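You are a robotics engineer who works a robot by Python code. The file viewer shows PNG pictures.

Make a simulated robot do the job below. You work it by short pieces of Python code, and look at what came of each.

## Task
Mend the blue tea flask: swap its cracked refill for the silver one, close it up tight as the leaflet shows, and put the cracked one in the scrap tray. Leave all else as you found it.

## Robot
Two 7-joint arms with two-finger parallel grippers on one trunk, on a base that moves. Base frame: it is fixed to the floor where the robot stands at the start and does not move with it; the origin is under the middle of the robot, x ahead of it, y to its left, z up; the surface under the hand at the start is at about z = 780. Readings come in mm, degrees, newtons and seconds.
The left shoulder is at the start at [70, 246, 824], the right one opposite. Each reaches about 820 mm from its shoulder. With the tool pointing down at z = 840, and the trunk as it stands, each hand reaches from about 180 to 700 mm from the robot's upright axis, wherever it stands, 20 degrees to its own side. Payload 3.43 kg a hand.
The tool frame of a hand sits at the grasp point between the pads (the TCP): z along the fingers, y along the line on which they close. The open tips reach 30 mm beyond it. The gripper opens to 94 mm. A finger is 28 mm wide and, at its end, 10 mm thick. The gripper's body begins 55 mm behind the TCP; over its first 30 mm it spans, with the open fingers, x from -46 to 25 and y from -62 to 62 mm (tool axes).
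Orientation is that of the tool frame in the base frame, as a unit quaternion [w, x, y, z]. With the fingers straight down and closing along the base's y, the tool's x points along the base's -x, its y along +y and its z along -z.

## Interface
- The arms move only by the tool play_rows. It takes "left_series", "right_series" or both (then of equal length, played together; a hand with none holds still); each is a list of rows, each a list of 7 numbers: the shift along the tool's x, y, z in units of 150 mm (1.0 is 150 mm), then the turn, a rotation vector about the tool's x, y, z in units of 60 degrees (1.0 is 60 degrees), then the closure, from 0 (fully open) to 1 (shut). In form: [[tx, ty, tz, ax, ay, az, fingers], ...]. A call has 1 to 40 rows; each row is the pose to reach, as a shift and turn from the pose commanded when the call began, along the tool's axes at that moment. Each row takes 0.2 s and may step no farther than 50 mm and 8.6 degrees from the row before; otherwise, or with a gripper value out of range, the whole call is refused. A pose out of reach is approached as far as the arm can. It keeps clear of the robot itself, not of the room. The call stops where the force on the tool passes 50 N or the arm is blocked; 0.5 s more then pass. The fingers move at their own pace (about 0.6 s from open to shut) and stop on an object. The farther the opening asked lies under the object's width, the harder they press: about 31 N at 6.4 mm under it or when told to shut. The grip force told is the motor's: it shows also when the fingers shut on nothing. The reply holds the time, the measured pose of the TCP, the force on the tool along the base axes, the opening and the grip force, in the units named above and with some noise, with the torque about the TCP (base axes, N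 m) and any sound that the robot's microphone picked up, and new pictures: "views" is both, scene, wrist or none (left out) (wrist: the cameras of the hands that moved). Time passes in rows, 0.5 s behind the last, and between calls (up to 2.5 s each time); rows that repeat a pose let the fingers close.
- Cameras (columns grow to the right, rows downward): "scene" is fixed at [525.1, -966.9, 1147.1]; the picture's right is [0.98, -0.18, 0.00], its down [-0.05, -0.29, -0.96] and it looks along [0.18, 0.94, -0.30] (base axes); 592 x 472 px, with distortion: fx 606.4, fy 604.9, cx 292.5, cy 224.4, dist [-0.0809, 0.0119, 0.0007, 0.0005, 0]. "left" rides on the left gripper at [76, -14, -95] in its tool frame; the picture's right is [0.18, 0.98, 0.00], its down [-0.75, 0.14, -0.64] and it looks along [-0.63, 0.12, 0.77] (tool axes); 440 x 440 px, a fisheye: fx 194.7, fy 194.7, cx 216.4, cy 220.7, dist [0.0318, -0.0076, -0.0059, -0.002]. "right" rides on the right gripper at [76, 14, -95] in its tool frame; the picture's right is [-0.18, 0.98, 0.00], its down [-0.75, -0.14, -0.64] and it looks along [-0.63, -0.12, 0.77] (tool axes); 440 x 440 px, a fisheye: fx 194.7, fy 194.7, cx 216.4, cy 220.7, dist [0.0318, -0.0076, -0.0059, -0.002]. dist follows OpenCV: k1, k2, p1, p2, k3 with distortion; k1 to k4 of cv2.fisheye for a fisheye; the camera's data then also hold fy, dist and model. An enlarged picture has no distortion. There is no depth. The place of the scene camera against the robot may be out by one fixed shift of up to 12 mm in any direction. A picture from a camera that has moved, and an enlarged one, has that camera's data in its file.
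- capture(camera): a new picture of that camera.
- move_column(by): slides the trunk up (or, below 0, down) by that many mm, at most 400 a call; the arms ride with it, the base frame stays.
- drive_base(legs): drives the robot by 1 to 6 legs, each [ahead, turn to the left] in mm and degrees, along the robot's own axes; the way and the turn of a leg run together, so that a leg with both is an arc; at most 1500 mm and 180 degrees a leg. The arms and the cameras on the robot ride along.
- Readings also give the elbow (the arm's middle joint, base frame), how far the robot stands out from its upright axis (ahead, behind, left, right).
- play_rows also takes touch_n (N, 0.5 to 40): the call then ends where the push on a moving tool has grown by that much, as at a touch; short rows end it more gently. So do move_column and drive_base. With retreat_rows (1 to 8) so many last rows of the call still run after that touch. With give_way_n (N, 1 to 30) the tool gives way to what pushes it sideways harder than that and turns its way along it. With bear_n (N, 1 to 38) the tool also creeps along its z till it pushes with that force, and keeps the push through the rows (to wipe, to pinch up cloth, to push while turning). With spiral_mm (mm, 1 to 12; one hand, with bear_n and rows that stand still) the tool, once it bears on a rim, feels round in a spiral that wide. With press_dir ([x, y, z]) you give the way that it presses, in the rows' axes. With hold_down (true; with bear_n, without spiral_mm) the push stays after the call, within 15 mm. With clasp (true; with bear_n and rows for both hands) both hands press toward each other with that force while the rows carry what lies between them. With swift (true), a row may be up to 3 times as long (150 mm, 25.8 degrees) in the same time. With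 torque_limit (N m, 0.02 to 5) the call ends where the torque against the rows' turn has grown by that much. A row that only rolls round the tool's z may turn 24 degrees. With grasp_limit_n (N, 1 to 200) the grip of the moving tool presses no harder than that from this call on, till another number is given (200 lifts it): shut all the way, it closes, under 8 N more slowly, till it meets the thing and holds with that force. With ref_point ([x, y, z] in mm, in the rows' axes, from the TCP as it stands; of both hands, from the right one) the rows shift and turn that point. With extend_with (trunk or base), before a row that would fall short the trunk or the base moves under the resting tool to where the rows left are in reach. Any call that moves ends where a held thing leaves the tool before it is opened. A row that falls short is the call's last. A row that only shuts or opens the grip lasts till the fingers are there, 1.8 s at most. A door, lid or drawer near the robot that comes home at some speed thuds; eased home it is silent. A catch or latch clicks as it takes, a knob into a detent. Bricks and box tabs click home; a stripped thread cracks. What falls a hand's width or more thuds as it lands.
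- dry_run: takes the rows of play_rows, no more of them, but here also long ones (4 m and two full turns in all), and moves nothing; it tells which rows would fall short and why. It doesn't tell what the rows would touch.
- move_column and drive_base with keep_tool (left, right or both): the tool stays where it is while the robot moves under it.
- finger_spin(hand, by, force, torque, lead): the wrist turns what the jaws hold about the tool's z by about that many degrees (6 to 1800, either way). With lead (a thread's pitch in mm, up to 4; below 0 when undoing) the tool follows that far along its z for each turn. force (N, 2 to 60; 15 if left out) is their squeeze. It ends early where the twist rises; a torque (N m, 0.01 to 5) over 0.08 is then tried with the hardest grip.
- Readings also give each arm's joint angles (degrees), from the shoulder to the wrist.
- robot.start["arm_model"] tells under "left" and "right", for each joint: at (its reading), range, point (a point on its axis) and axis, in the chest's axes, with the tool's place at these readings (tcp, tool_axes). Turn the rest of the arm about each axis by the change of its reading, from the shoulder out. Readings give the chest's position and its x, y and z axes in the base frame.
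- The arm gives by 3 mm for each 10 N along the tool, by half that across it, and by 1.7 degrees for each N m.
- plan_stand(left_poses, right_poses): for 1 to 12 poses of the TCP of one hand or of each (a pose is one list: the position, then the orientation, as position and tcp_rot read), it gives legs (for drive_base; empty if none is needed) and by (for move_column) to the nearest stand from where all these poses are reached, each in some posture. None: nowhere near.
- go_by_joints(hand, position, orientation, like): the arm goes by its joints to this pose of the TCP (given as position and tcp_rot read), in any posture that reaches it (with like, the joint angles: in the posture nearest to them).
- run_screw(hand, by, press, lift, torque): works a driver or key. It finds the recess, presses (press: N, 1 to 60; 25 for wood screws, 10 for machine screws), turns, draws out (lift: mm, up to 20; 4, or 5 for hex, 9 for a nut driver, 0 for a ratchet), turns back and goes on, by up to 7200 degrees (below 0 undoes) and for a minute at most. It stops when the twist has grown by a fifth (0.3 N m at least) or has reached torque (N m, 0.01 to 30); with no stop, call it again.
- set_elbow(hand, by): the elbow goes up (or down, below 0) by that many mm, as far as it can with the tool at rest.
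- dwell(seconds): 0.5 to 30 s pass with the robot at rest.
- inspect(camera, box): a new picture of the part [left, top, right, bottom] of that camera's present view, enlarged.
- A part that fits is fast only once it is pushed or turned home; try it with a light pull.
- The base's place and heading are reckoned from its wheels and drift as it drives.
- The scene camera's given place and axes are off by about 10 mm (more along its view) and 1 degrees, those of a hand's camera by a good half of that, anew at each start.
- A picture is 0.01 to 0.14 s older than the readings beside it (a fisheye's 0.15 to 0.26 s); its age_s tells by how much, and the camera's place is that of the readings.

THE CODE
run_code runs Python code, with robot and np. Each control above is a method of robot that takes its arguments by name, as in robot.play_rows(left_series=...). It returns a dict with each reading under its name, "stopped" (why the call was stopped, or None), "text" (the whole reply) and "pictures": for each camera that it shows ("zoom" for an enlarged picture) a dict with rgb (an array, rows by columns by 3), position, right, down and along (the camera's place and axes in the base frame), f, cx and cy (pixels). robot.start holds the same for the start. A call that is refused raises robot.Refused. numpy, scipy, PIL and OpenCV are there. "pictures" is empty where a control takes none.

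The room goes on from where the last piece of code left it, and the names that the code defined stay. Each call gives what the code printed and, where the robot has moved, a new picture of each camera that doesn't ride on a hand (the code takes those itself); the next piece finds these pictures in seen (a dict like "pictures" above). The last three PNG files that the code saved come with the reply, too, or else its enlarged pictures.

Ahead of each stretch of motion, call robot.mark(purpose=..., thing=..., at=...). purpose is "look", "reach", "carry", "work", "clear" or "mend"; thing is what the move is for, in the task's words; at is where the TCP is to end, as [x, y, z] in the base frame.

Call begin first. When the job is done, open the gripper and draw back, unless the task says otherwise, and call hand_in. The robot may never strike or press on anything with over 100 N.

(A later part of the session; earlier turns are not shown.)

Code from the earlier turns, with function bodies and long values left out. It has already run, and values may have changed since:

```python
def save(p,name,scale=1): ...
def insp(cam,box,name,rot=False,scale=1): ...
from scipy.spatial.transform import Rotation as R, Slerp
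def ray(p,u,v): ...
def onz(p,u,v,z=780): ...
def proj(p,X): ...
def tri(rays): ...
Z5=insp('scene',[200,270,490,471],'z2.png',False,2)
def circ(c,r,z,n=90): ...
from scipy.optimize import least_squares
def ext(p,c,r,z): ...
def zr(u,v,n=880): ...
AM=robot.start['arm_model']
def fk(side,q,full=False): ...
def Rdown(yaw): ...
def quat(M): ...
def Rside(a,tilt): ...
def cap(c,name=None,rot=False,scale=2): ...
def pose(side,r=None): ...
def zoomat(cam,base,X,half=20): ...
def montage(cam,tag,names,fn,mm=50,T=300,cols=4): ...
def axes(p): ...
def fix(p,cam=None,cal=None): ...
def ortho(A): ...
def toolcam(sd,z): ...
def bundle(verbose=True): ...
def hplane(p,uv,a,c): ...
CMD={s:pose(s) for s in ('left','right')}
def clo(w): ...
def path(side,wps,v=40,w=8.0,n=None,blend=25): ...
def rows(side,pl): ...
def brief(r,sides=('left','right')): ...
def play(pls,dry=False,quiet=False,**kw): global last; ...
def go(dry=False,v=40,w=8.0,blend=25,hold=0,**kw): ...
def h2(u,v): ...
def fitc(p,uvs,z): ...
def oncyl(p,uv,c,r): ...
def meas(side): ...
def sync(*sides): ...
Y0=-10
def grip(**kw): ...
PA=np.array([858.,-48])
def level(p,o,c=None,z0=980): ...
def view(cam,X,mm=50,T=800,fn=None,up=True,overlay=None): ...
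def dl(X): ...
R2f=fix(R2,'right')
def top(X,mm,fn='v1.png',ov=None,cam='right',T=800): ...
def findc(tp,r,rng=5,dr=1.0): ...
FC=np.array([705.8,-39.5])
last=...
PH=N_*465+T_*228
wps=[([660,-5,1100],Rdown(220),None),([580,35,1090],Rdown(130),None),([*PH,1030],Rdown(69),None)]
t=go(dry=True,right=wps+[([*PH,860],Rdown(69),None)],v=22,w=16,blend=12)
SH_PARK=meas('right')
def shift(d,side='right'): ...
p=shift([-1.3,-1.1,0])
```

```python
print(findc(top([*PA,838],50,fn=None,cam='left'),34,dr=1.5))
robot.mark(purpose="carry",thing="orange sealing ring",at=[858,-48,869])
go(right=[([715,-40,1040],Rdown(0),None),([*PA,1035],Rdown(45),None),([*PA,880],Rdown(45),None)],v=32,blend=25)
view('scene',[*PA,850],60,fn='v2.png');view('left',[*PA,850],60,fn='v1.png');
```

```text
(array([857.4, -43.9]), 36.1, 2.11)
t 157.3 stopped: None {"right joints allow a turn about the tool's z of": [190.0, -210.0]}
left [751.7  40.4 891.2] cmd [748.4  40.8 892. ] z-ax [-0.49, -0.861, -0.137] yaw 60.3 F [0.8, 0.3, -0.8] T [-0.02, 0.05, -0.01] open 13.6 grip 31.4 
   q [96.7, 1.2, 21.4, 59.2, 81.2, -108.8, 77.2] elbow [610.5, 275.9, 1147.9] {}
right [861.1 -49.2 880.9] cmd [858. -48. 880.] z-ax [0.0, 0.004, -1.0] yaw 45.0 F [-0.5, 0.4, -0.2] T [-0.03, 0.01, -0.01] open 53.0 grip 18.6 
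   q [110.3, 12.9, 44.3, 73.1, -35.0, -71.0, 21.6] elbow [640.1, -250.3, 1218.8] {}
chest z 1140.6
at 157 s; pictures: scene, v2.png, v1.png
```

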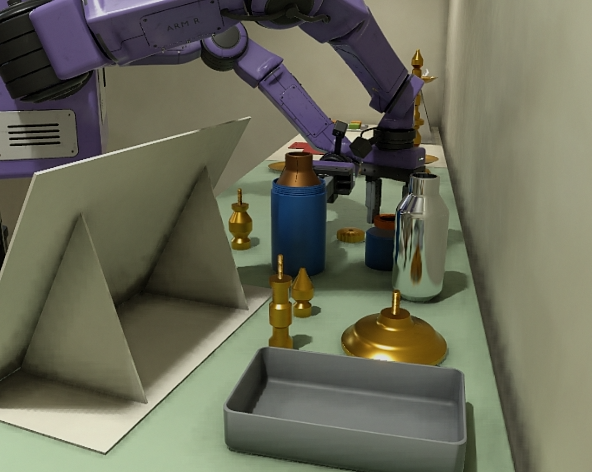

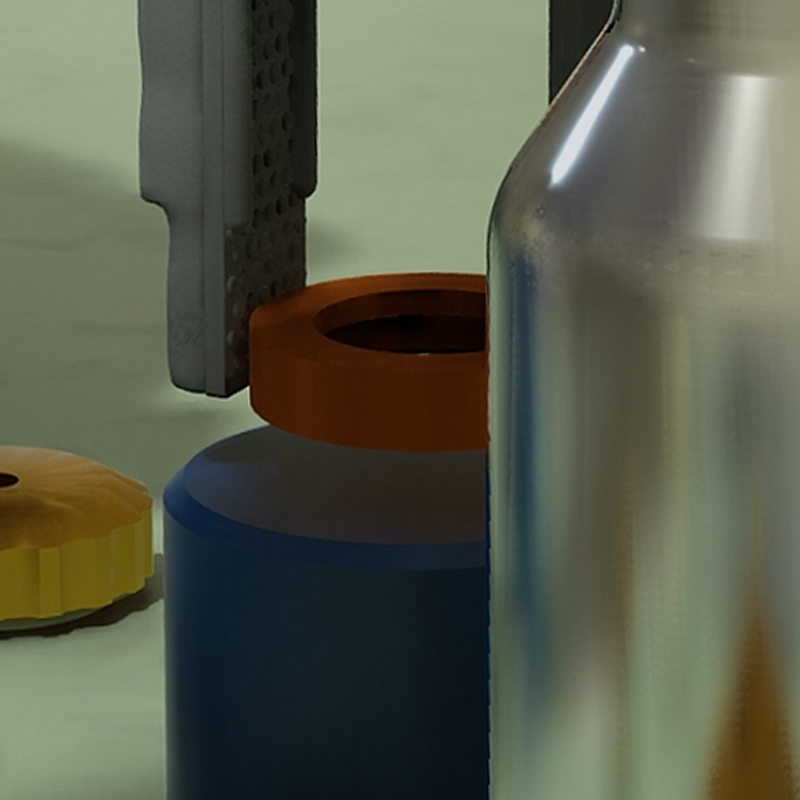

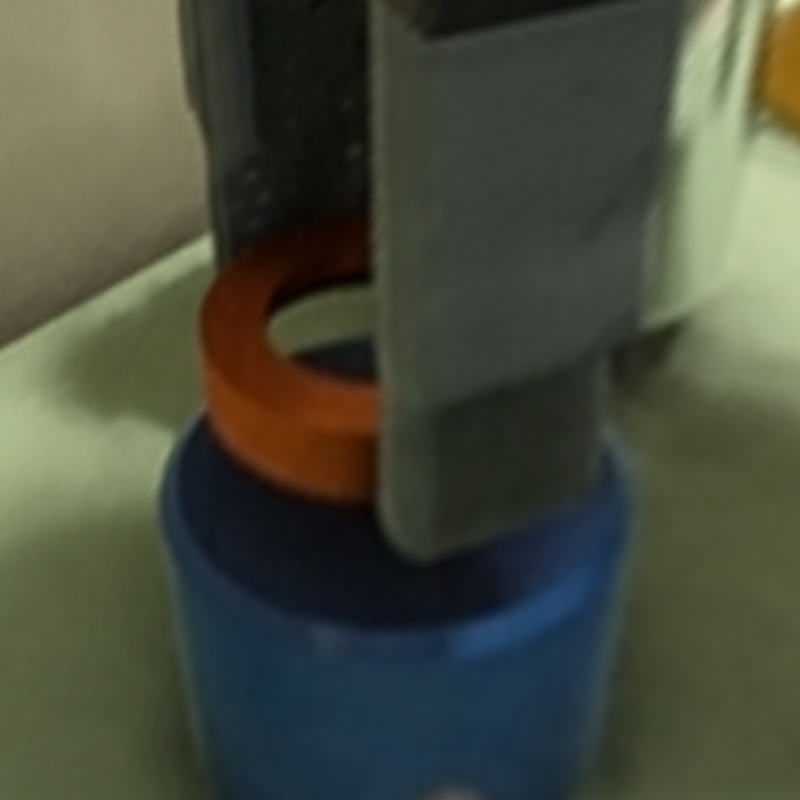

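```python
go(right=[(shift([-1.5,1,-17]),None,None)],v=3,touch_n=3)
RING_PARK=meas('right')
if last['stopped'] and 865<RING_PARK[0][2]<874:
    robot.mark(purpose="clear",thing="orange sealing ring",at=[*map(float,PA),930])
    grip(right=70,quiet=True)
    robot.mark(purpose="reach",thing="cracked refill",at=[*map(float,FC),984])
    c=CMD['right'][0][:2]
    go(right=[([*c,930],Rdown(45),70),([845,-46,1040],Rdown(28),66),([*FC,1040],Rdown(Y0),62),([*FC,1016],Rdown(Y0),62)],v=34,blend=25)
    tp=top([*FC,974],45,ov=[21.5,17.4]);print(findc(tp,17.4))
    view('scene',[*FC,970],50,fn='v2.png');cap('right','right.png')
```

```text
t 159.0 stopped: stopped in row 6 (right hand): the force on the tool changed by as much as was asked; the commanded pose now lies on the row's line, as far along as the tool got {"right joints allow a turn about the tool's z of": [190.0, -210.0], 'stopped in row 6 (right hand)': "the force on the tool changed by as much as was asked; the commanded pose now lies on the row's line, as far along as the tool got"}
left [751.5  40.5 891.2] cmd [748.4  40.8 892. ] z-ax [-0.49, -0.861, -0.138] yaw 60.4 F [-0.3, 0.7, 0.7] T [-0.04, 0.01, -0.02] open 13.6 grip 30.6 
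   q [96.7, 1.3, 21.3, 59.3, 81.2, -108.8, 77.1] elbow [610.5, 275.9, 1147.9] {}
right [858.4 -47.3 868.4] cmd [858.4 -47.3 868.4] z-ax [0.001, 0.003, -1.0] yaw 45.0 F [-0.4, 0.3, 1.9] T [-0.07, 0.01, 0.0] open 53.0 grip 18.1 
   q [109.4, 12.3, 43.6, 73.2, -35.7, -69.4, 21.5] elbow [641.1, -247.9, 1214.5] {}
chest z 1140.5
t 162.6 stopped: None {"right joints allow a turn about the tool's z of": [130.0, -330.0]}
left [751.8  40.6 891.2] cmd [748.4  40.8 892. ] z-ax [-0.491, -0.86, -0.14] yaw 60.3 F [0.0, -0.1, 0.2] T [-0.03, 0.02, 0.0] open 13.6 grip 30.8 
   q [96.6, 1.3, 21.4, 59.2, 81.2, -108.9, 77.1] elbow [610.5, 275.9, 1147.9] {}
right [ 707.   -38.7 1016.7] cmd [ 705.8  -39.5 1016. ] z-ax [-0.006, -0.001, -1.0] yaw -10.0 F [1.2, -0.7, 0.1] T [0.02, 0.0, -0.01] open 60.8 grip 0.0 
   q [150.8, 12.4, 36.4, 111.5, -14.8, -64.6, 81.0] elbow [523.4, -259.6, 1377.7] {}
chest z 1140.9
(array([704.1, -38.7]), 17.14, 3.68)
at 163 s; pictures: scene, v1.png, v2.png, right.png
```

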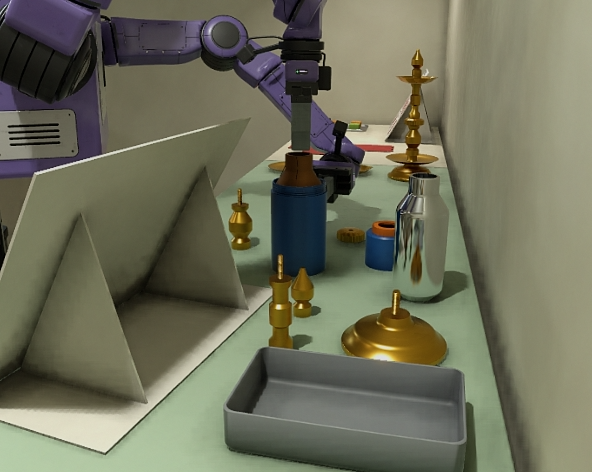

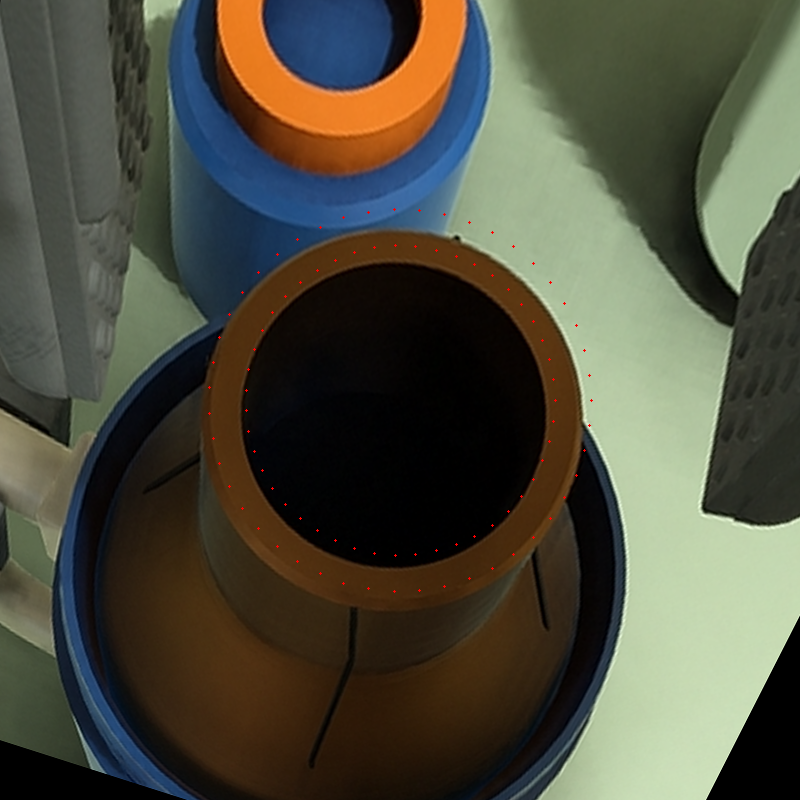

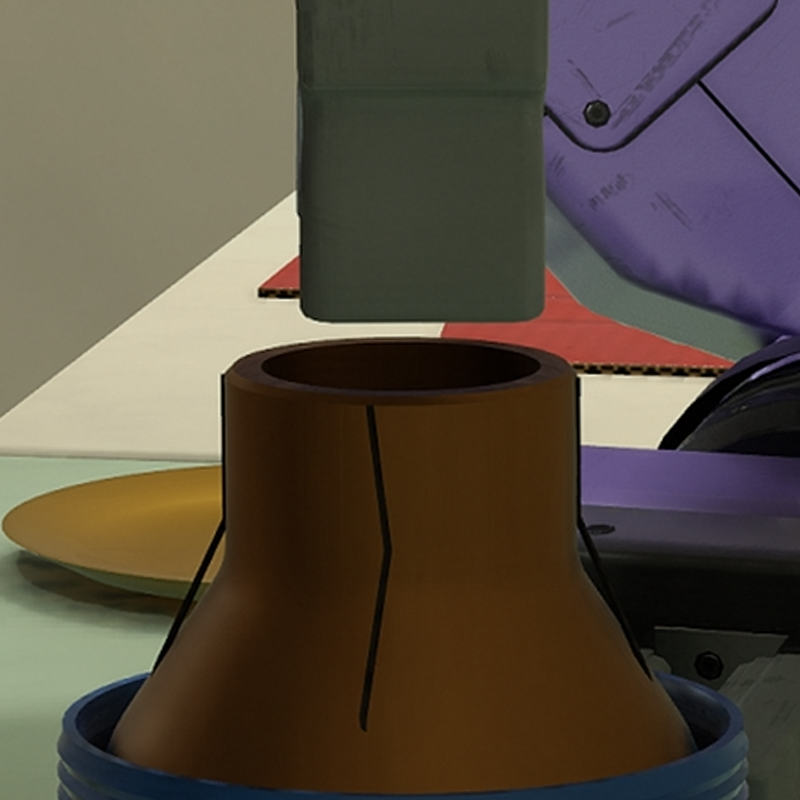

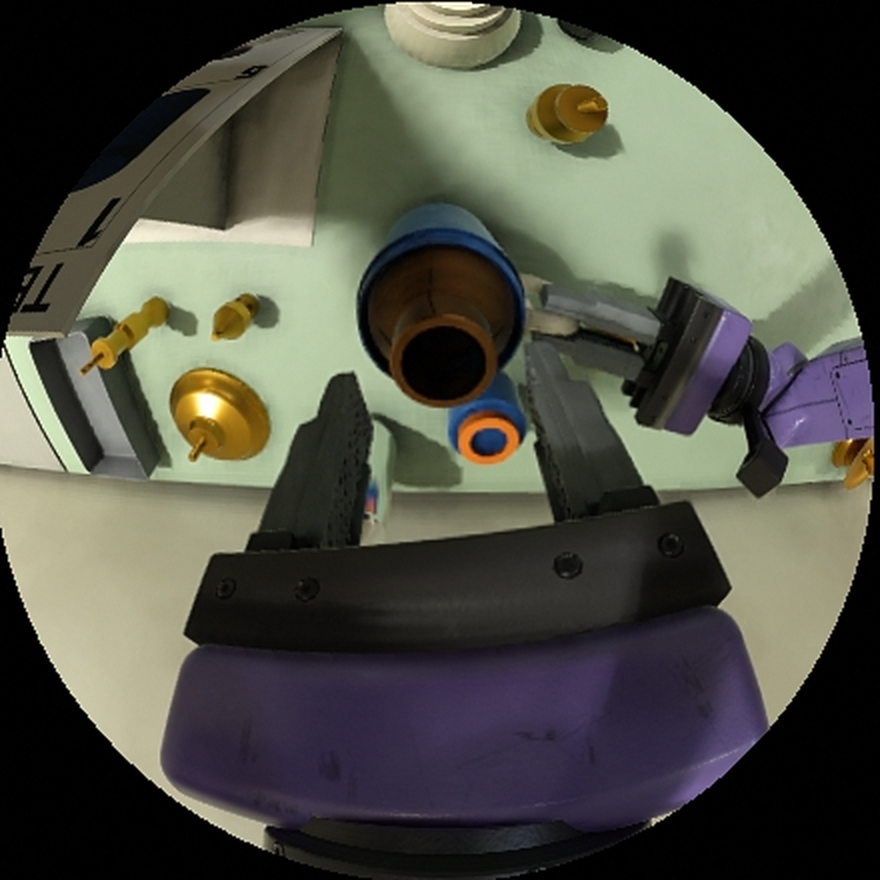

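```python
tc=np.array([onz(R2f,*h2(*uv),826) for uv in [(208,187),(287,196),(270,323),(195,311)]]);print(tc,tc.mean(0))
tc2=np.array([onz(fix(Z5,'scene'),*h2(u,v),826) for u,v in [(250,408),(1075,505),(1083,818),(92,668)]]);print(tc2,tc2.mean(0))
REF_OLD=view('scene',[*FC,970],50)
sync('right')
p=shift([-2.2,0,0]);p[2]=985
go(right=[(p,Rdown(Y0),56)],v=18)
grip(right=0,grasp_limit_n=20)
REFILL_IN=meas('right')
robot.mark(purpose="carry",thing="cracked refill",at=[670,-490,975])
go(right=[(shift([0,0,20]),None,None)],v=5,touch_n=12)
view('scene',[*FC,970],70,fn='v2.png');
```

```text
[[ 537.3 -495.9  826. ]
 [ 590.3 -369.1  826. ]
 [ 792.8 -455.7  826. ]
 [ 738.6 -596.   826. ]] [ 664.8 -479.2  826. ]
[[ 595.5 -396.   826. ]
 [ 793.9 -482.5  826. ]
 [ 739.2 -598.6  826. ]
 [ 544.6 -511.   826. ]] [ 668.3 -497.   826. ]
t 163.7 stopped: None {"right joints allow a turn about the tool's z of": [130.0, -330.0]}
left [751.7  40.6 891.2] cmd [748.4  40.8 892. ] z-ax [-0.491, -0.86, -0.14] yaw 60.3 F [0.4, -1.3, -0.1] T [-0.02, 0.04, 0.02] open 13.6 grip 30.6 
   q [96.7, 1.3, 21.4, 59.3, 81.2, -108.8, 77.1] elbow [610.5, 275.9, 1147.9] {}
right [703.1 -39.5 985.5] cmd [704.8 -39.3 985. ] z-ax [0.002, -0.004, -1.0] yaw -10.0 F [-0.5, 0.4, -0.6] T [0.0, 0.0, 0.0] open 56.6 grip 0.1 
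   q [148.2, 11.0, 35.3, 113.4, -19.3, -58.7, 81.5] elbow [535.3, -257.0, 1373.4] {}
chest z 1140.6
t 164.5 stopped: None {"right joints allow a turn about the tool's z of": [130.0, -330.0]}
left [751.7  40.6 891.2] cmd [748.4  40.8 892. ] z-ax [-0.49, -0.86, -0.14] yaw 60.3 F [0.3, 0.2, 0.6] T [-0.03, -0.02, -0.02] open 13.6 grip 30.8 
   q [96.7, 1.3, 21.3, 59.3, 81.2, -108.8, 77.1] elbow [610.5, 275.9, 1147.9] {'left_mean force': [-0.13, 0.44, -0.17]}
right [702.6 -39.7 985.3] cmd [704.8 -39.3 985. ] z-ax [0.004, -0.004, -1.0] yaw -10.0 F [-0.2, 0.6, 0.4] T [0.07, -0.04, -0.03] open 43.1 grip 13.7 
   q [148.3, 11.1, 35.3, 113.6, -19.4, -58.5, 81.5] elbow [533.1, -257.5, 1368.8] {'right_mean force': [0.0, 0.26, 0.19]}
chest z 1140.6
t 166.2 stopped: None {"right joints allow a turn about the tool's z of": [130.0, -330.0]}
left [751.7  40.5 891.2] cmd [748.4  40.8 892. ] z-ax [-0.491, -0.86, -0.14] yaw 60.3 F [-0.2, 0.2, -0.4] T [0.0, 0.02, -0.01] open 13.6 grip 31.4 
   q [96.7, 1.3, 21.4, 59.3, 81.2, -108.8, 77.1] elbow [610.5, 275.9, 1147.9] {}
right [ 702.6  -38.7 1006.6] cmd [ 704.8  -39.3 1005. ] z-ax [0.004, -0.002, -1.0] yaw -10.0 F [-1.3, 1.4, -1.9] T [-0.01, 0.0, 0.01] open 43.1 grip 18.8 
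   q [150.5, 11.9, 36.1, 112.9, -16.6, -62.0, 81.4] elbow [523.2, -257.2, 1378.2] {}
chest z 1140.6
at 166 s; pictures: scene, v2.png
```

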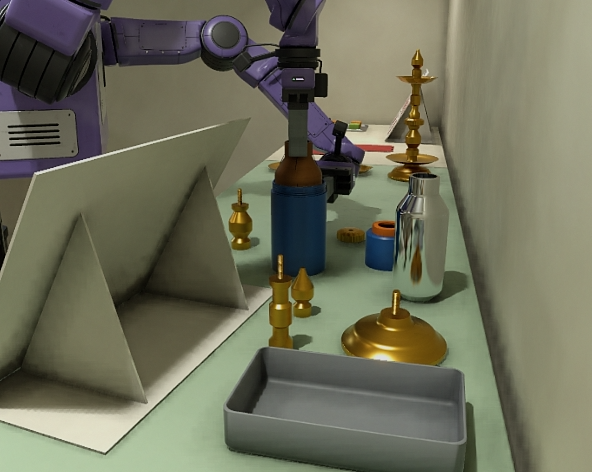

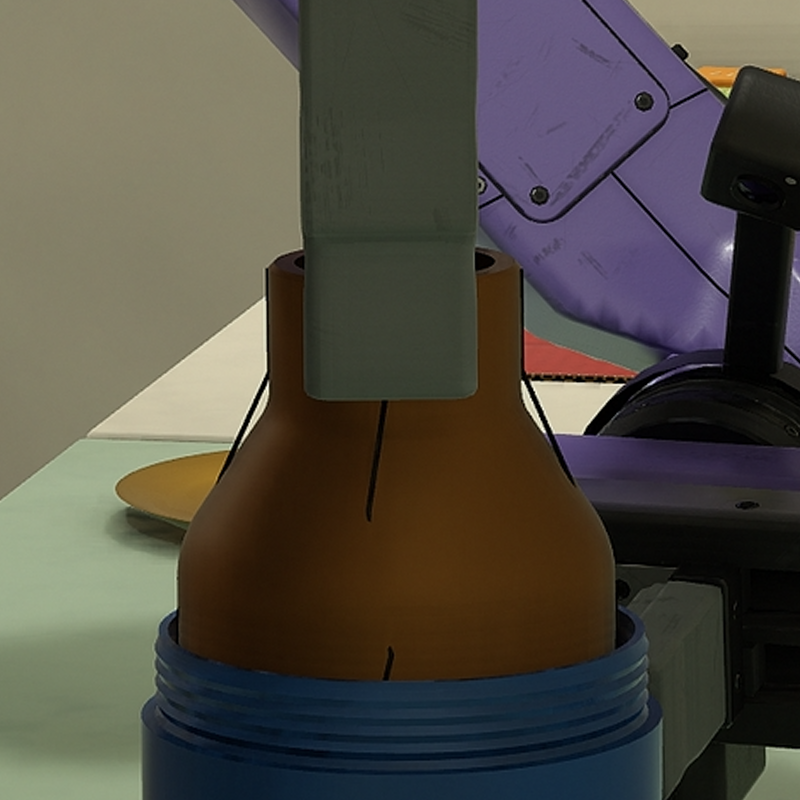

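```python
PT=np.array([672.,-492])
c=CMD['right'][0][:2]+[1,0]
wps=[([*c,1165],Rdown(Y0),None),([735,-200,1165],Rdown(Y0),None),([*PT,1150],Rdown(-22),None),([*PT,1050],Rdown(-22),None)]
t=go(dry=True,right=wps+[([*PT,975],Rdown(-22),None)],v=30,blend=25)
if 'every row' in t: go(right=wps,v=28,blend=25)
RT=cap('right','right.png');cap('left','left.png');
```

```text
dry {'right': 28} right hand would fall short: row 19, 20, 21, 22, 23, 24, 25, 26 (row 19: joint 1, 6 at its end (1 is at the shoulder); short by 8.0 mm and 0.0 degrees; another posture of the arm reaches the last pose; with extend_with the robot looks for a place from which the rows are in reach)
at 166 s; pictures: scene, right.png, left.png
```

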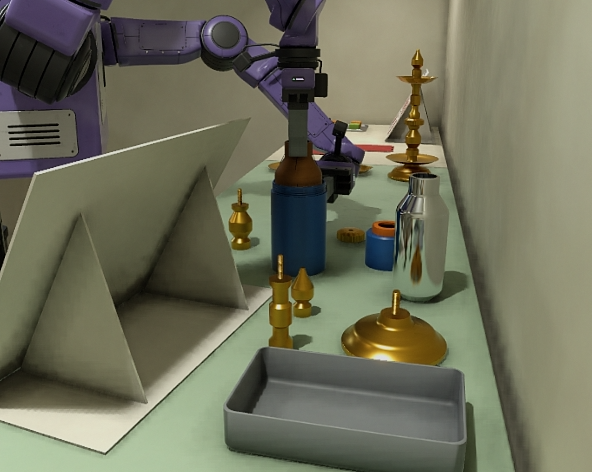

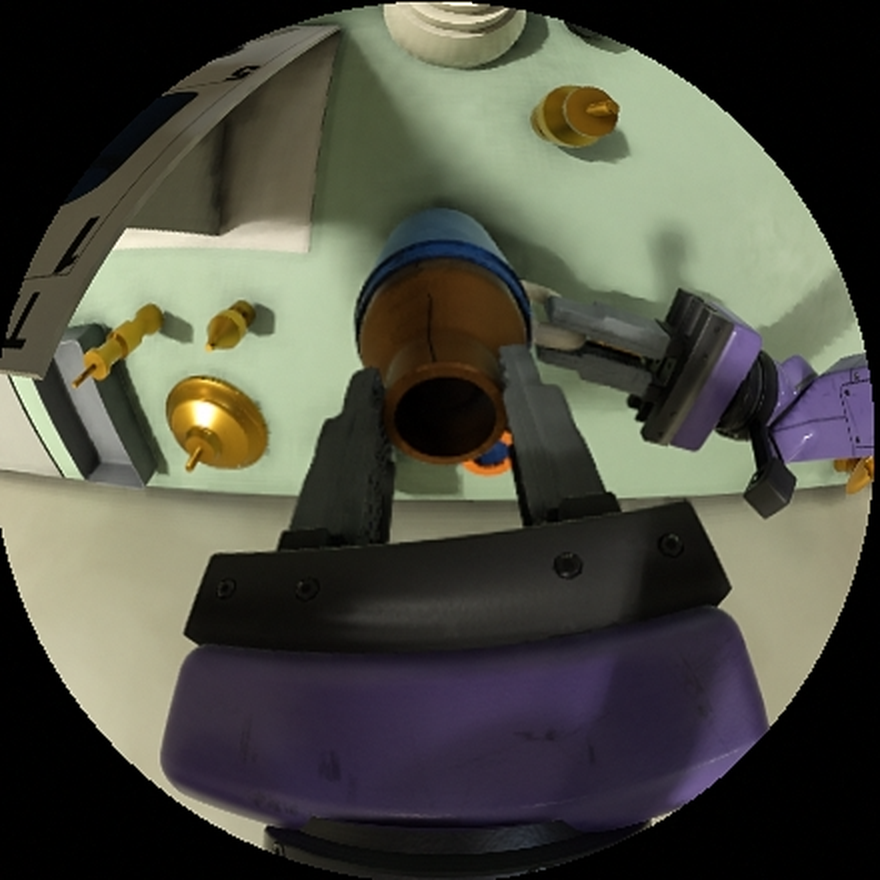

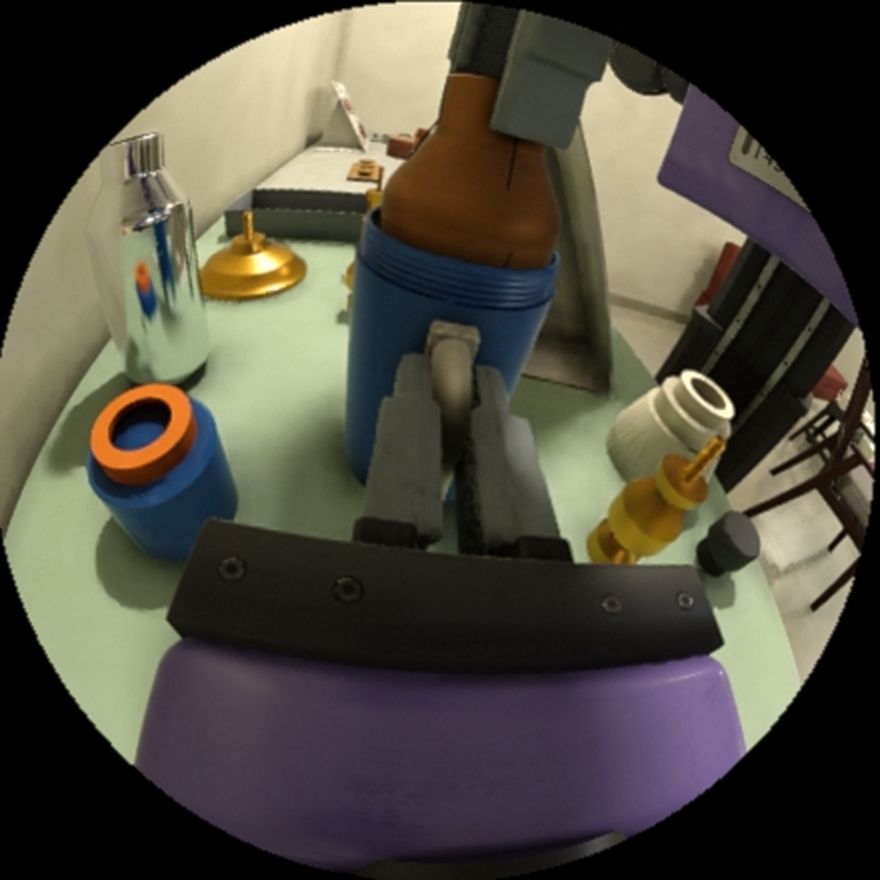

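```python
def chest(r=None):
    r=r or last;return np.array(r['chest position']),np.array(r['chest axes']).T
def ik(side,pos,M,q0,wq=0.02):
    c,A=chest();pl=A.T@(np.array(pos)-c);Ml=A.T@M;rg=np.array(AM[side]['range']).T
    def f(q):
        p,Rt=fk(side,q);return np.r_[p-pl,R.from_matrix(ortho(Ml.T@Rt)).as_rotvec()*300,(q-q0)*wq]
    s=least_squares(f,np.clip(q0,rg[0]+1e-3,rg[1]-1e-3),bounds=(rg[0],rg[1]))
    return s.x,np.linalg.norm(s.fun[:6]),c+A@fk(side,s.x,True)[2][3]
print(chest()[1])
c=CMD['right'][0][:2]+[1,0]
for PTx,y2,zz in [((672,-492),-22,1060),((700,-504),-22,1060),((700,-504),-50,1060),((700,-504),10,1060)]:
    wps=[([*c,1155],Rdown(Y0),None),([730,-140,1145],Rdown(Y0),None),([735,-330,1085],Rdown((Y0+y2)/2),None),([*PTx,zz],Rdown(y2),None),([*PTx,975],Rdown(y2),None)]
    go(dry=True,right=wps,v=30,blend=25)
q=np.array(last['right_joint angles'])
for w_ in wps:
    q,e,el=ik('right',w_[0],w_[1],q);print(q,round(e,1),el)
```

```text
[[ 1.  -0.1  0. ]
 [ 0.1  1.   0. ]
 [-0.   0.   1. ]]
dry {'right': 25} every row is in reach
dry {'right': 25} every row is in reach
dry {'right': 25} every row is in reach
dry {'right': 25} every row is in reach
[161.4  15.5  40.8 101.1   2.1 -90.   84.9] 0.0 [ 477.1 -278.3 1402.7]
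[163.9  27.9  31.5 105.4  -5.6 -91.9  77.7] 0.0 [ 467.3 -342.6 1386.3]
[ 170.    62.6   18.7  109.4  -28.6 -106.2   64. ] 0.0 [ 433.  -476.6 1275.1]
[ 159.9   99.1   44.6   99.3  -29.6 -154.3   63.3] 0.0 [ 395.1 -516.2 1110. ]
[ 168.9  112.8   32.5  102.7  -47.2 -150.    56.4] 0.0 [ 388.3 -500.6 1040.3]
at 166 s; pictures: scene
```

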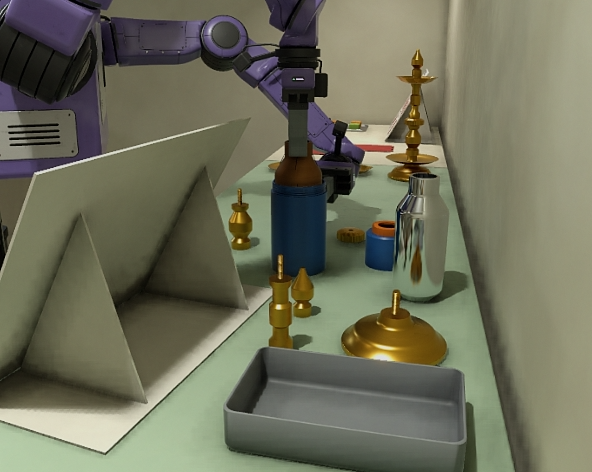

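```python
def simwln(side,pl,q0,k=1.0):
    c,A=chest();rg=np.radians(np.array(AM[side]['range']));q=np.array(q0,float);out=[]
    for pos,M,g in pl:
        pl_=A.T@(pos-c);Ml=A.T@M;dq=np.zeros(7)
        for it in range(6):
            p,Rt=fk(side,q);J=np.zeros((6,7))
            for j in range(7):
                q2=q.copy();q2[j]+=0.05;p2,R2_=fk(side,q2);J[:,j]=np.r_[(p2-p)/1000,R.from_matrix(ortho(R2_@Rt.T)).as_rotvec()]/np.radians(0.05)
            e=np.r_[(pl_-p)/1000,R.from_matrix(ortho(Ml@Rt.T)).as_rotvec()]*(0.5 if it<3 else 1)
            x=np.clip(np.radians(q),rg[:,0]+.01,rg[:,1]-.01);gH=(rg[:,1]-rg[:,0])**2*(2*x-rg.sum(1))/(4*(rg[:,1]-x)**2*(x-rg[:,0])**2)
            for _ in range(2):
                Wi=1/np.where(dq*gH>=0,1+k*abs(gH),1);dq=Wi*(J.T@np.linalg.solve((J*Wi)@J.T+1e-6*np.eye(6),e))
            q+=np.degrees(dq)
        out.append((q.copy(),c+A@fk(side,q,True)[2][3]))
    return out
# check against what the arm did before
o=simwln('right',[(np.array([706,-39,1003.]),Rdown(y),0) for y in np.linspace(-10,170,10)],[130.4,28.7,56.2,112.1,-36.9,-81.1,104.6]);print(o[-1],'real 1244')
o=simwln('right',[(np.array([706,-39,1003.]),Rdown(y),0) for y in np.linspace(170,-10,10)],[116.5,35.2,71.8,112.1,-41.5,-96.0,-64.9]);print(o[-1],'real 1374')
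for y2 in (10,-22,-60,-100):
    wps=[([*c,1155],Rdown(Y0),None),([730,-140,1145],Rdown(Y0),None),([735,-330,1085],Rdown((Y0+y2)/2),None),([690,-500,1060],Rdown(y2),None),([690,-500,975],Rdown(y2),None)]
    o=simwln('right',path('right',wps,30),last['right_joint angles']);print(y2,[x[1] for x in o[::4]],o[-1])
```

```text
(array([ 106.2,   37.3,   81.8,  112.6,  -44.4, -104.9,  -58.3]), array([ 611.6, -361. , 1205.8])) real 1244
(array([141.5,  21.1,  44.7, 112.5, -28.3, -70.1,  93.5]), array([ 556. , -298.2, 1344.9])) real 1374
10 [array([ 522.5, -265.5, 1379.7]), array([ 499.3, -299.2, 1386.6]), array([ 488.6, -374.3, 1357.8]), array([ 464.4, -456. , 1290.2]), array([ 428.1, -506.8, 1194.3]), array([ 389.4, -517.5, 1116.7]), array([ 367.5, -511.6, 1072.3])] (array([ 149.7,  107.5,   45.5,  105.3,  -50. , -136.5,   48.7]), array([ 367.5, -511.6, 1072.3]))
-22 [array([ 522.5, -265.5, 1379.7]), array([ 499.3, -299.2, 1386.6]), array([ 488.6, -374.3, 1357.8]), array([ 463.9, -455.3, 1291.5]), array([ 427.9, -506.7, 1195. ]), array([ 389.4, -517.4, 1116.7]), array([ 367.5, -511.7, 1072.4])] (array([ 149.7,  107.5,   45.5,  105.3,  -50. , -136.5,   80.7]), array([ 367.5, -511.7, 1072.4]))
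-60 [array([ 522.5, -265.5, 1379.7]), array([ 499.3, -299.2, 1386.6]), array([ 488.6, -374.3, 1357.8]), array([ 462.9, -454.1, 1294. ]), array([ 427.5, -506.6, 1196.2]), array([ 389.3, -517.5, 1116.9]), array([ 367.3, -511.8, 1073. ])] (array([ 149.4,  107.4,   45.7,  105.3,  -50. , -136.3,  118.5]), array([ 367.3, -511.8, 1073. ]))
-100 [array([ 522.5, -265.5, 1379.7]), array([ 499.3, -299.2, 1386.6]), array([ 488.6, -374.3, 1357.9]), array([ 461.8, -452.6, 1296.8]), array([ 427. , -506.4, 1197.9]), array([ 385.1, -518.5, 1127.2]), array([ 361.3, -516.8, 1098.4])] (array([ 132.9,  103.9,   58. ,  105.3,  -51. , -127.8,  153.6]), array([ 361.3, -516.8, 1098.4]))
at 166 s; pictures: none, as the robot has not moved
```

```python
PT=np.array([676.,-494])
robot.mark(purpose="carry",thing="cracked refill",at=[676,-494,978])
go(right=[([*c,1160],Rdown(Y0),None),([730,-140,1150],Rdown(Y0),None),([728,-340,1095],Rdown(-20),None)],v=28,blend=22)
if not last['stopped'] and last['right_elbow'][2]<1350:
    last=robot.set_elbow(hand='right',by=float(1395-last['right_elbow'][2]));brief(last)
sync('right')
o=simwln('right',path('right',[([*PT,1075],Rdown(-22),None),([*PT,975],Rdown(-22),None)],30),last['right_joint angles']);print([x[1] for x in o[::2]],o[-1])
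cap('right','right.png');view('left',[*FC,920],55,fn='v1.png');
```

```text
t 170.3 stopped: None {"right joints allow a turn about the tool's z of": [80.0, -280.0]}
left [751.7  40.  891.2] cmd [748.4  40.8 892. ] z-ax [-0.491, -0.86, -0.14] yaw 60.3 F [-0.6, -0.3, 0.2] T [-0.01, -0.02, -0.02] open 13.6 grip 32.0 
   q [96.7, 1.3, 21.4, 59.3, 81.2, -108.8, 77.1] elbow [610.5, 275.9, 1147.9] {}
right [ 726.6 -341.6 1095.1] cmd [ 728. -340. 1095.] z-ax [0.003, 0.006, -1.0] yaw -19.8 F [-0.1, 0.2, -2.7] T [0.01, 0.0, -0.02] open 43.1 grip 18.3 
   q [151.6, 76.9, 46.4, 109.9, -27.7, -127.2, 99.4] elbow [441.1, -501.1, 1205.9] {}
chest z 1140.5
t 171.5 stopped: None {'right hand out of reach, approached as far as the arm can': 'row 1'}
left [751.8  40.1 891.2] cmd [748.4  40.8 892. ] z-ax [-0.49, -0.861, -0.137] yaw 60.3 F [0.2, 0.5, 0.0] T [-0.06, -0.02, 0.05] open 13.6 grip 31.3 
   q [96.7, 1.3, 21.3, 59.3, 81.2, -108.8, 77.1] elbow [610.5, 275.9, 1147.9] {}
right [ 726.8 -340.  1093.5] cmd [ 728. -340. 1095.] z-ax [0.003, 0.004, -1.0] yaw -19.8 F [0.6, 0.2, -2.0] T [0.02, -0.01, 0.01] open 43.1 grip 18.0 
   q [168.0, 70.3, 26.0, 109.8, -28.2, -116.8, 90.9] elbow [428.8, -491.6, 1242.5] {}
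chest z 1140.7
[array([ 426.1, -501.6, 1219.1]), array([ 410.6, -515.7, 1149.6]), array([ 387.7, -518.4, 1122.7]), array([ 369.4, -517.5, 1102.1]), array([ 356.1, -513.3, 1078. ])] (array([ 142.1,  108.9,   52.6,  108.9,  -49.2, -136.1,   81.5]), array([ 353.6, -512.1, 1073.2]))
at 171 s; pictures: scene, right.png, v1.png
```

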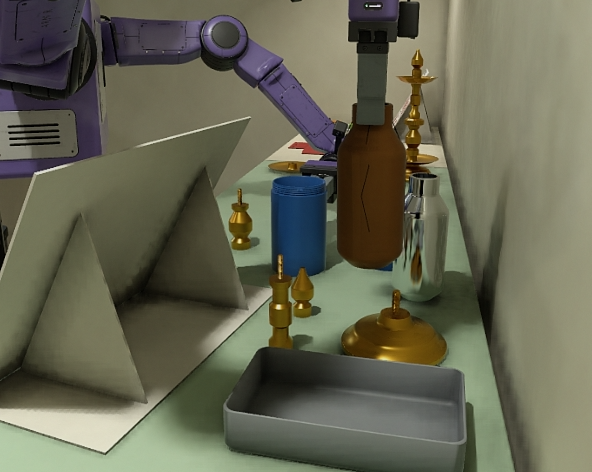

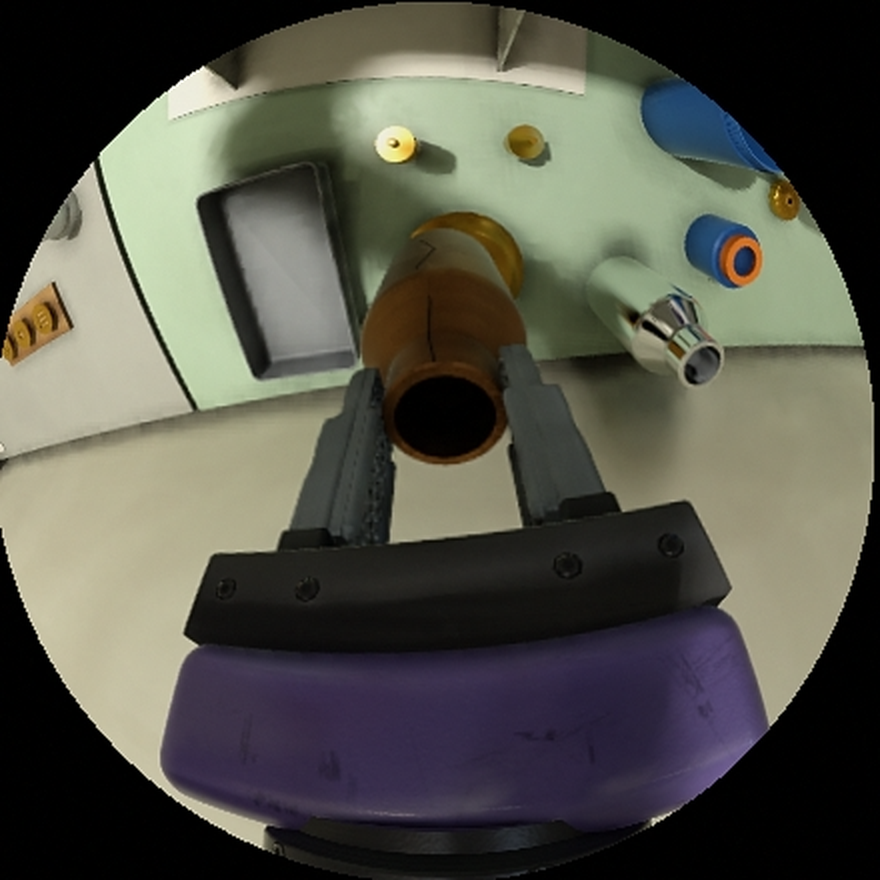

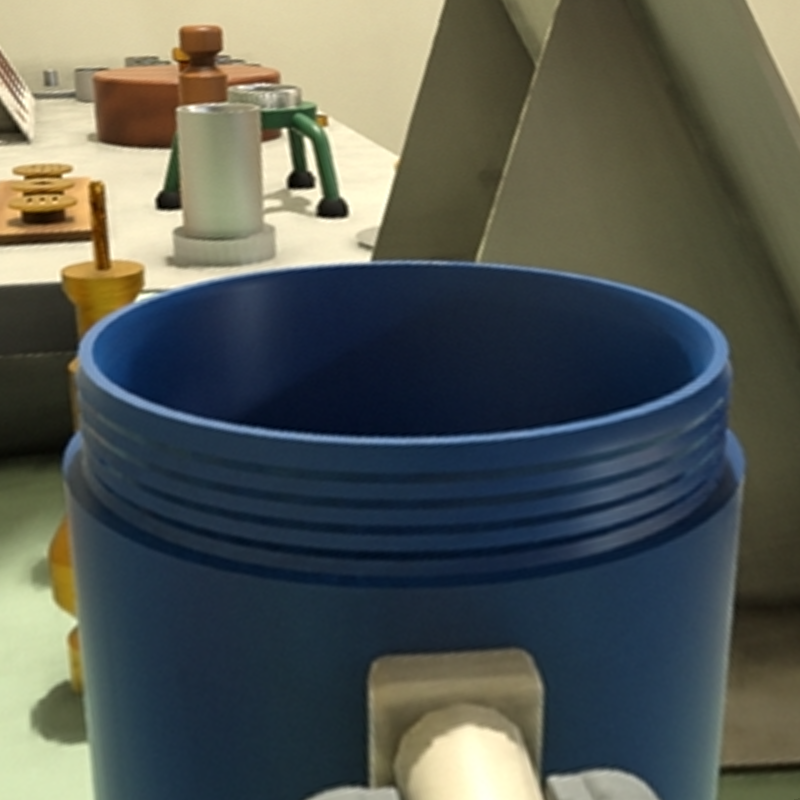

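```python
def swivel(side,pos,M,q0,dz=0,j3s=range(70,-100,-15)):
    c,A=chest();c=c+[0,0,dz];pl=A.T@(np.array(pos)-c);Ml=A.T@M;q=np.array(q0,float);out=[]
    for j3 in j3s:
        def f(x):
            qq=np.r_[x[:2],j3,x[2:]];p,Rt=fk(side,qq);return np.r_[p-pl,R.from_matrix(ortho(Ml.T@Rt)).as_rotvec()*300]
        s=least_squares(f,np.delete(q,2));q=np.r_[s.x[:2],j3,s.x[2:]]
        out.append((q.copy(),c+A@fk(side,q,True)[2][3],round(float(np.linalg.norm(s.fun)),1)))
    return out
for pos,dz in [([676,-494,978],0),([720,-512,978],0),([720,-512,1040],0),([790,-400,1070],0),([728,-340,1094],80),([720,-512,978],80)]:
    print(pos,dz)
    for o in swivel('right',pos,Rdown(-22),last['right_joint angles'],dz,range(60,-80,-20)): print('  ',*o)
RT=cap('right')
tc=np.array([onz(fix(RT,'right'),*h2(*uv),826) for uv in [(195,197),(326,158),(360,366),(254,382)]]);print(tc,tc.mean(0))
```

```text
[676, -494, 978] 0
   [ 132.5  106.8   60.   108.9  -49.4 -131.3   78.8] [ 350.2 -515.5 1089.9] 0.0
   [ 163.1  116.5   40.   108.9  -40.2 -158.6   97.1] [ 371.3 -496.8 1027. ] 0.0
   [ 183.5  114.3   20.   100.7  -22.6 -179.5  118. ] [ 416.5 -493.6 1032.8] 40.4
   [ 184.8   90.     0.    95.1  -44.7 -125.7   76.1] [ 413.3 -515.4 1143.1] 60.1
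   [185.   64.1 -20.  100.8 -39.4 -91.3  55.1] [ 399.3 -491.7 1260.1] 40.3
   [207.6  63.6 -40.  108.9 -44.5 -88.2  53.6] [ 350.5 -498.6 1250.2] 0.0
   [ 238.2   73.3  -60.   108.9  -49.1 -104.6   63.8] [ 341.4 -516.2 1184.2] 0.0
[720, -512, 978] 0
   [ 127.5   96.5   60.    97.3  -51.6 -120.9   69.6] [ 387.2 -518.5 1124.4] 0.0
   [ 150.9   99.2   40.    97.2  -52.  -126.6   72.8] [ 390.2 -516.5 1105.5] 0.0
   [ 184.6  113.7   20.    95.9  -46.2 -156.3   91.1] [ 418.5 -494.5 1036.1] 5.6
   [ 184.5   90.     0.    91.1  -49.  -119.6   68.4] [ 413.3 -515.4 1143. ] 23.7
   [184.6  66.3 -20.   95.9 -41.1 -88.7  50.2] [ 401.3 -495.9 1249.7] 5.6
   [ 218.5   80.8  -40.    97.2  -49.1 -106.6   61.8] [ 384.4 -517.  1176.3] 0.0
   [ 241.8   83.5  -60.    97.2  -50.3 -111.8   64.6] [ 384.5 -518.7 1157.1] 0.0
[720, -512, 1040] 0
   [ 136.7   94.1   60.    95.1  -40.5 -135.9   79.3] [ 398.3 -517.7 1134.2] 0.0
   [ 158.6   95.6   40.    95.1  -39.9 -139.9   82.1] [ 401.6 -516.8 1123.6] 0.0
   [ 186.4  104.    20.    95.1    6.5 -200.1  136.4] [ 417.6 -508.8 1084. ] 0.0
   [ 194.7   90.     0.    91.2   40.2 -225.1  157.7] [ 412.4 -515.4 1148.1] 14.9
   [ 203.4   76.   -20.    95.1   65.8 -246.5  169.5] [ 385.  -511.5 1206.9] 0.0
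   [ 231.2   84.4  -40.    95.1   50.2 -234.1  163.7] [ 390.8 -517.6 1164.2] 0.0
   [ 253.2   86.   -60.    95.1   45.8 -230.6  161.7] [ 393.1 -518.1 1153.3] 0.0
[790, -400, 1070] 0
   [ 131.1   73.4   60.    92.   -35.8 -123.4   86. ] [ 472.5 -491.2 1199.9] 0.0
   [ 146.5   69.3   40.    92.   -34.5 -115.1   79.9] [ 466.9 -485.5 1228.4] 0.0
   [ 158.8   60.2   20.    92.   -30.2 -103.1   70.4] [ 461.5 -467.9 1273. ] 0.0
   [163.9  41.7   0.   92.  -17.1 -86.   53. ] [ 464.3 -414.1 1340. ] 0.0
   [158.8  16.  -20.   92.   13.  -73.9  26.2] [ 493.2 -308.3 1387.3] 0.0
   [146.5  -5.4 -40.   91.9  49.1 -78.4   4.2] [ 538.5 -206.7 1369.9] 0.0
   [131.1 -18.1 -60.   91.9  78.2 -92.2  -4.6] [ 577.7 -145.9 1315.6] 0.0
[728, -340, 1094] 80
   [ 128.5   83.1   60.   114.6  -42.9 -117.9   97. ] [ 439.7 -508.  1246.6] 0.0
   [ 147.    80.9   40.   114.6  -42.9 -113.6   94.2] [ 437.4 -506.7 1262.4] 0.0
   [ 163.7   74.7   20.   114.6  -42.3 -105.    88.6] [ 433.5 -500.8 1295.4] 0.0
   [172.6  52.1   0.  114.6 -34.4 -80.8  70.3] [ 431.2 -452.6 1393.2] 0.0
   [163.7   7.3 -20.  114.6  13.3 -55.7  21.2] [ 470.9 -267.3 1487.3] 0.0
   [147.  -22.  -40.  114.6  62.6 -68.9  -9.2] [ 521.9 -125.3 1439.4] 0.0
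   [128.5 -35.7 -60.  114.6  89.2 -87.7 -14.5] [ 552.9  -65.2 1364.9] 0.0
[720, -512, 978] 80
   [ 113.6   95.8   60.    96.7  -61.9 -101.    59.5] [ 386.5 -518.6 1205.5] 0.0
   [ 136.6   98.2   40.    96.6  -63.1 -105.3   61.2] [ 385.  -517.4 1188.8] 0.0
   [ 171.1  113.7   20.    95.9  -67.2 -127.8   69.7] [ 393.2 -496.5 1110.5] 3.1
   [ 171.3   90.     0.    91.1  -59.  -100.4   58.7] [ 413.1 -515.4 1216.1] 21.2
   [171.1  66.3 -20.   95.9 -46.6 -71.5  43.6] [ 426.1 -493.9 1322.2] 3.1
   [205.6  81.8 -40.   96.6 -57.7 -89.6  54.4] [ 394.6 -516.6 1250.5] 0.0
   [228.6  84.2 -60.   96.6 -59.4 -93.7  56.3] [ 390.9 -518.3 1234.2] 0.0
[[ 545.1 -497.4  826. ]
 [ 602.  -374.9  826. ]
 [ 792.2 -471.9  826. ]
 [ 739.9 -590.3  826. ]] [ 669.8 -483.6  826. ]
at 171 s; pictures: none, as the robot has not moved
```

```python
PW=[772,-405,1066]
sw=swivel('right',PW,Rdown(-22),last['right_joint angles'],0,range(30,-50,-10))
for o in sw: print(*o)
best=max(sw,key=lambda o:o[1][2])
o=simwln('right',[(np.array(p_),Rdown(-22),0) for p_ in list(np.linspace(PW,[700,-500,1055],5))+list(np.linspace([700,-500,1040],[700,-500,978],3))],best[0]);print([x[1] for x in o],o[-1][0])
if max(o_[0][0] for o_ in sw)<166.5 and max(o_[2] for o_ in sw)<1 and o[-1][1][2]>1250:
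    go(right=[(PW,Rdown(-22),None)],v=25)
    last=robot.set_elbow(hand='right',by=float(best[1][2]+2-last['right_elbow'][2]));brief(last)
```

```text
[ 156.3   71.1   30.    96.2  -34.7 -113.9   79.4] [ 448.9 -492.  1229.2] 0.0
[ 162.6   66.2   20.    96.2  -33.1 -107.5   74.6] [ 445.7 -483.9 1252.7] 0.0
[167.   58.6  10.   96.2 -29.6 -99.1  67.6] [ 443.5 -467.6 1285.4] 0.0
[168.6  47.4   0.   96.2 -22.5 -88.6  57.4] [ 445.3 -436.2 1326.8] 0.0
[167.   33.3 -10.   96.2 -10.  -78.4  43.5] [ 455.8 -385.2 1367.1] 0.0
[162.6  18.5 -20.   96.2   8.  -72.1  27.5] [ 476.2 -321.7 1391.2] 0.0
[156.3   5.4 -30.   96.2  28.2 -71.6  12.8] [ 502.2 -259.7 1393.1] 0.0
[149.   -5.2 -40.   96.2  47.  -75.7   2. ] [ 528.5 -208.5 1377.5] 0.0
[array([ 502.2, -259.7, 1393.1]), array([ 497.8, -264.4, 1394.9]), array([ 494.3, -270.4, 1395.8]), array([ 491.3, -277.9, 1396.1]), array([ 488.7, -286.9, 1395.5]), array([ 493.8, -290.4, 1392.1]), array([ 505.1, -298.4, 1383.6]), array([ 516.9, -307.6, 1373.3])] [151.8  14.2 -42.7 103.3  27.3 -55.3 -11.1]
at 171 s; pictures: none, as the robot has not moved
```

```python
for PW in ([760,-345,1080],[770,-350,1078],[780,-355,1076],[790,-360,1076]):
    sw=swivel('right',PW,Rdown(-22),last['right_joint angles'],0,range(30,-50,-10))
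    m=max(o_[0][0] for o_ in sw);print(PW,m)
    if m<163.5: break
best=max(sw,key=lambda o:o[1][2]);print(best)
o=simwln('right',[(np.array(p_),Rdown(-22),0) for p_ in list(np.linspace(PW,[690,-492,1055],6))+list(np.linspace([690,-492,1040],[690,-492,978],3))],best[0]);print([x[1] for x in o],o[-1][0])
if m<165 and o[-1][1][2]>1250:
    go(right=[(PW,Rdown(-22),None)],v=25)
    last=robot.set_elbow(hand='right',by=float(best[1][2]+2-last['right_elbow'][2]));brief(last)
```

```text
[760, -345, 1080] 170.47064323963554
[770, -350, 1078] 168.1739549083562
[780, -355, 1076] 165.86073046959652
[790, -360, 1076] 163.66355883901318
(array([158.7,   8.2, -20. ,  95.1,  20.3, -73.2,  25.4]), array([ 494. , -269.9, 1396.1]), 0.0)
[array([ 494. , -269.9, 1396.1]), array([ 487. , -269.8, 1399.6]), array([ 482.2, -270.8, 1401.8]), array([ 478.7, -274.1, 1402.8]), array([ 476.1, -280.2, 1402.9]), array([ 473.7, -288.9, 1402.1]), array([ 479.1, -292.6, 1398.8]), array([ 491. , -301.3, 1390.7]), array([ 503.6, -311. , 1380.6])] [155.1  14.8 -41.9 106.5  22.9 -53.3  -9. ]
t 172.8 stopped: None {"right joints allow a turn about the tool's z of": [160.0, -270.0]}
left [751.8  40.1 891.2] cmd [748.4  40.8 892. ] z-ax [-0.49, -0.861, -0.137] yaw 60.3 F [0.2, -0.3, 0.3] T [-0.01, 0.02, -0.02] open 13.6 grip 31.0 
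   q [96.8, 1.3, 21.4, 59.4, 81.2, -108.8, 77.1] elbow [610.5, 275.9, 1147.9] {}
right [ 788.5 -362.4 1076.5] cmd [ 790. -360. 1076.] z-ax [-0.006, 0.003, -1.0] yaw -21.9 F [0.2, 0.3, -2.4] T [-0.03, 0.01, 0.02] open 43.1 grip 18.0 
   q [149.4, 64.3, 36.5, 95.0, -31.6, -111.2, 82.2] elbow [471.9, -476.0, 1249.5] {}
chest z 1139.2
t 174.8 stopped: None {}
left [751.8  40.2 891.2] cmd [748.4  40.8 892. ] z-ax [-0.491, -0.86, -0.14] yaw 60.3 F [0.3, 1.1, -0.4] T [0.03, 0.0, -0.03] open 13.6 grip 30.6 
   q [96.7, 1.3, 21.4, 59.3, 81.2, -108.8, 77.1] elbow [610.5, 275.9, 1147.9] {}
right [ 787.4 -363.4 1076.7] cmd [ 790. -360. 1076.] z-ax [-0.004, 0.003, -1.0] yaw -21.9 F [0.8, 0.0, -2.1] T [-0.03, 0.01, 0.02] open 43.3 grip 18.4 
   q [161.5, 16.5, -14.0, 95.1, 8.9, -74.4, 33.9] elbow [480.2, -310.7, 1389.9] {}
chest z 1139.4
at 175 s; pictures: scene
```

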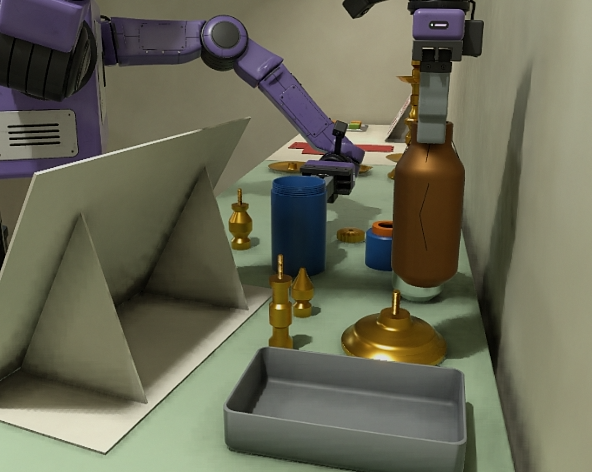

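```python
sync('right');PT=np.array([682.,-493])
wps=[([*PT,1062],Rdown(-23),None),([*PT,1036],Rdown(-23),None)]
t=go(dry=True,right=wps+[([*PT,975],Rdown(-23),None)],v=28,blend=15)
if 'every row' in t: go(right=wps,v=28,blend=15)
top([*PT,826],130,ov=[38]);
```

```text
dry {'right': 11} every row is in reach
t 176.9 stopped: None {"right joints allow a turn about the tool's z of": [200.0, -180.0]}
left [751.8  40.1 891.2] cmd [748.4  40.8 892. ] z-ax [-0.49, -0.86, -0.14] yaw 60.3 F [-0.1, -0.6, -0.5] T [-0.03, 0.0, 0.0] open 13.6 grip 31.0 
   q [96.6, 1.2, 21.4, 59.2, 81.2, -108.8, 77.1] elbow [610.5, 275.9, 1147.9] {}
right [ 683.1 -492.1 1038.2] cmd [ 682. -493. 1036.] z-ax [0.001, -0.004, -1.0] yaw -22.8 F [-0.4, 1.3, -2.9] T [-0.01, -0.01, -0.01] open 43.3 grip 18.8 
   q [164.4, 12.8, -42.3, 106.2, 18.4, -62.8, -0.2] elbow [460.4, -306.2, 1397.2] {}
chest z 1139.7
at 177 s; pictures: scene, v1.png
```

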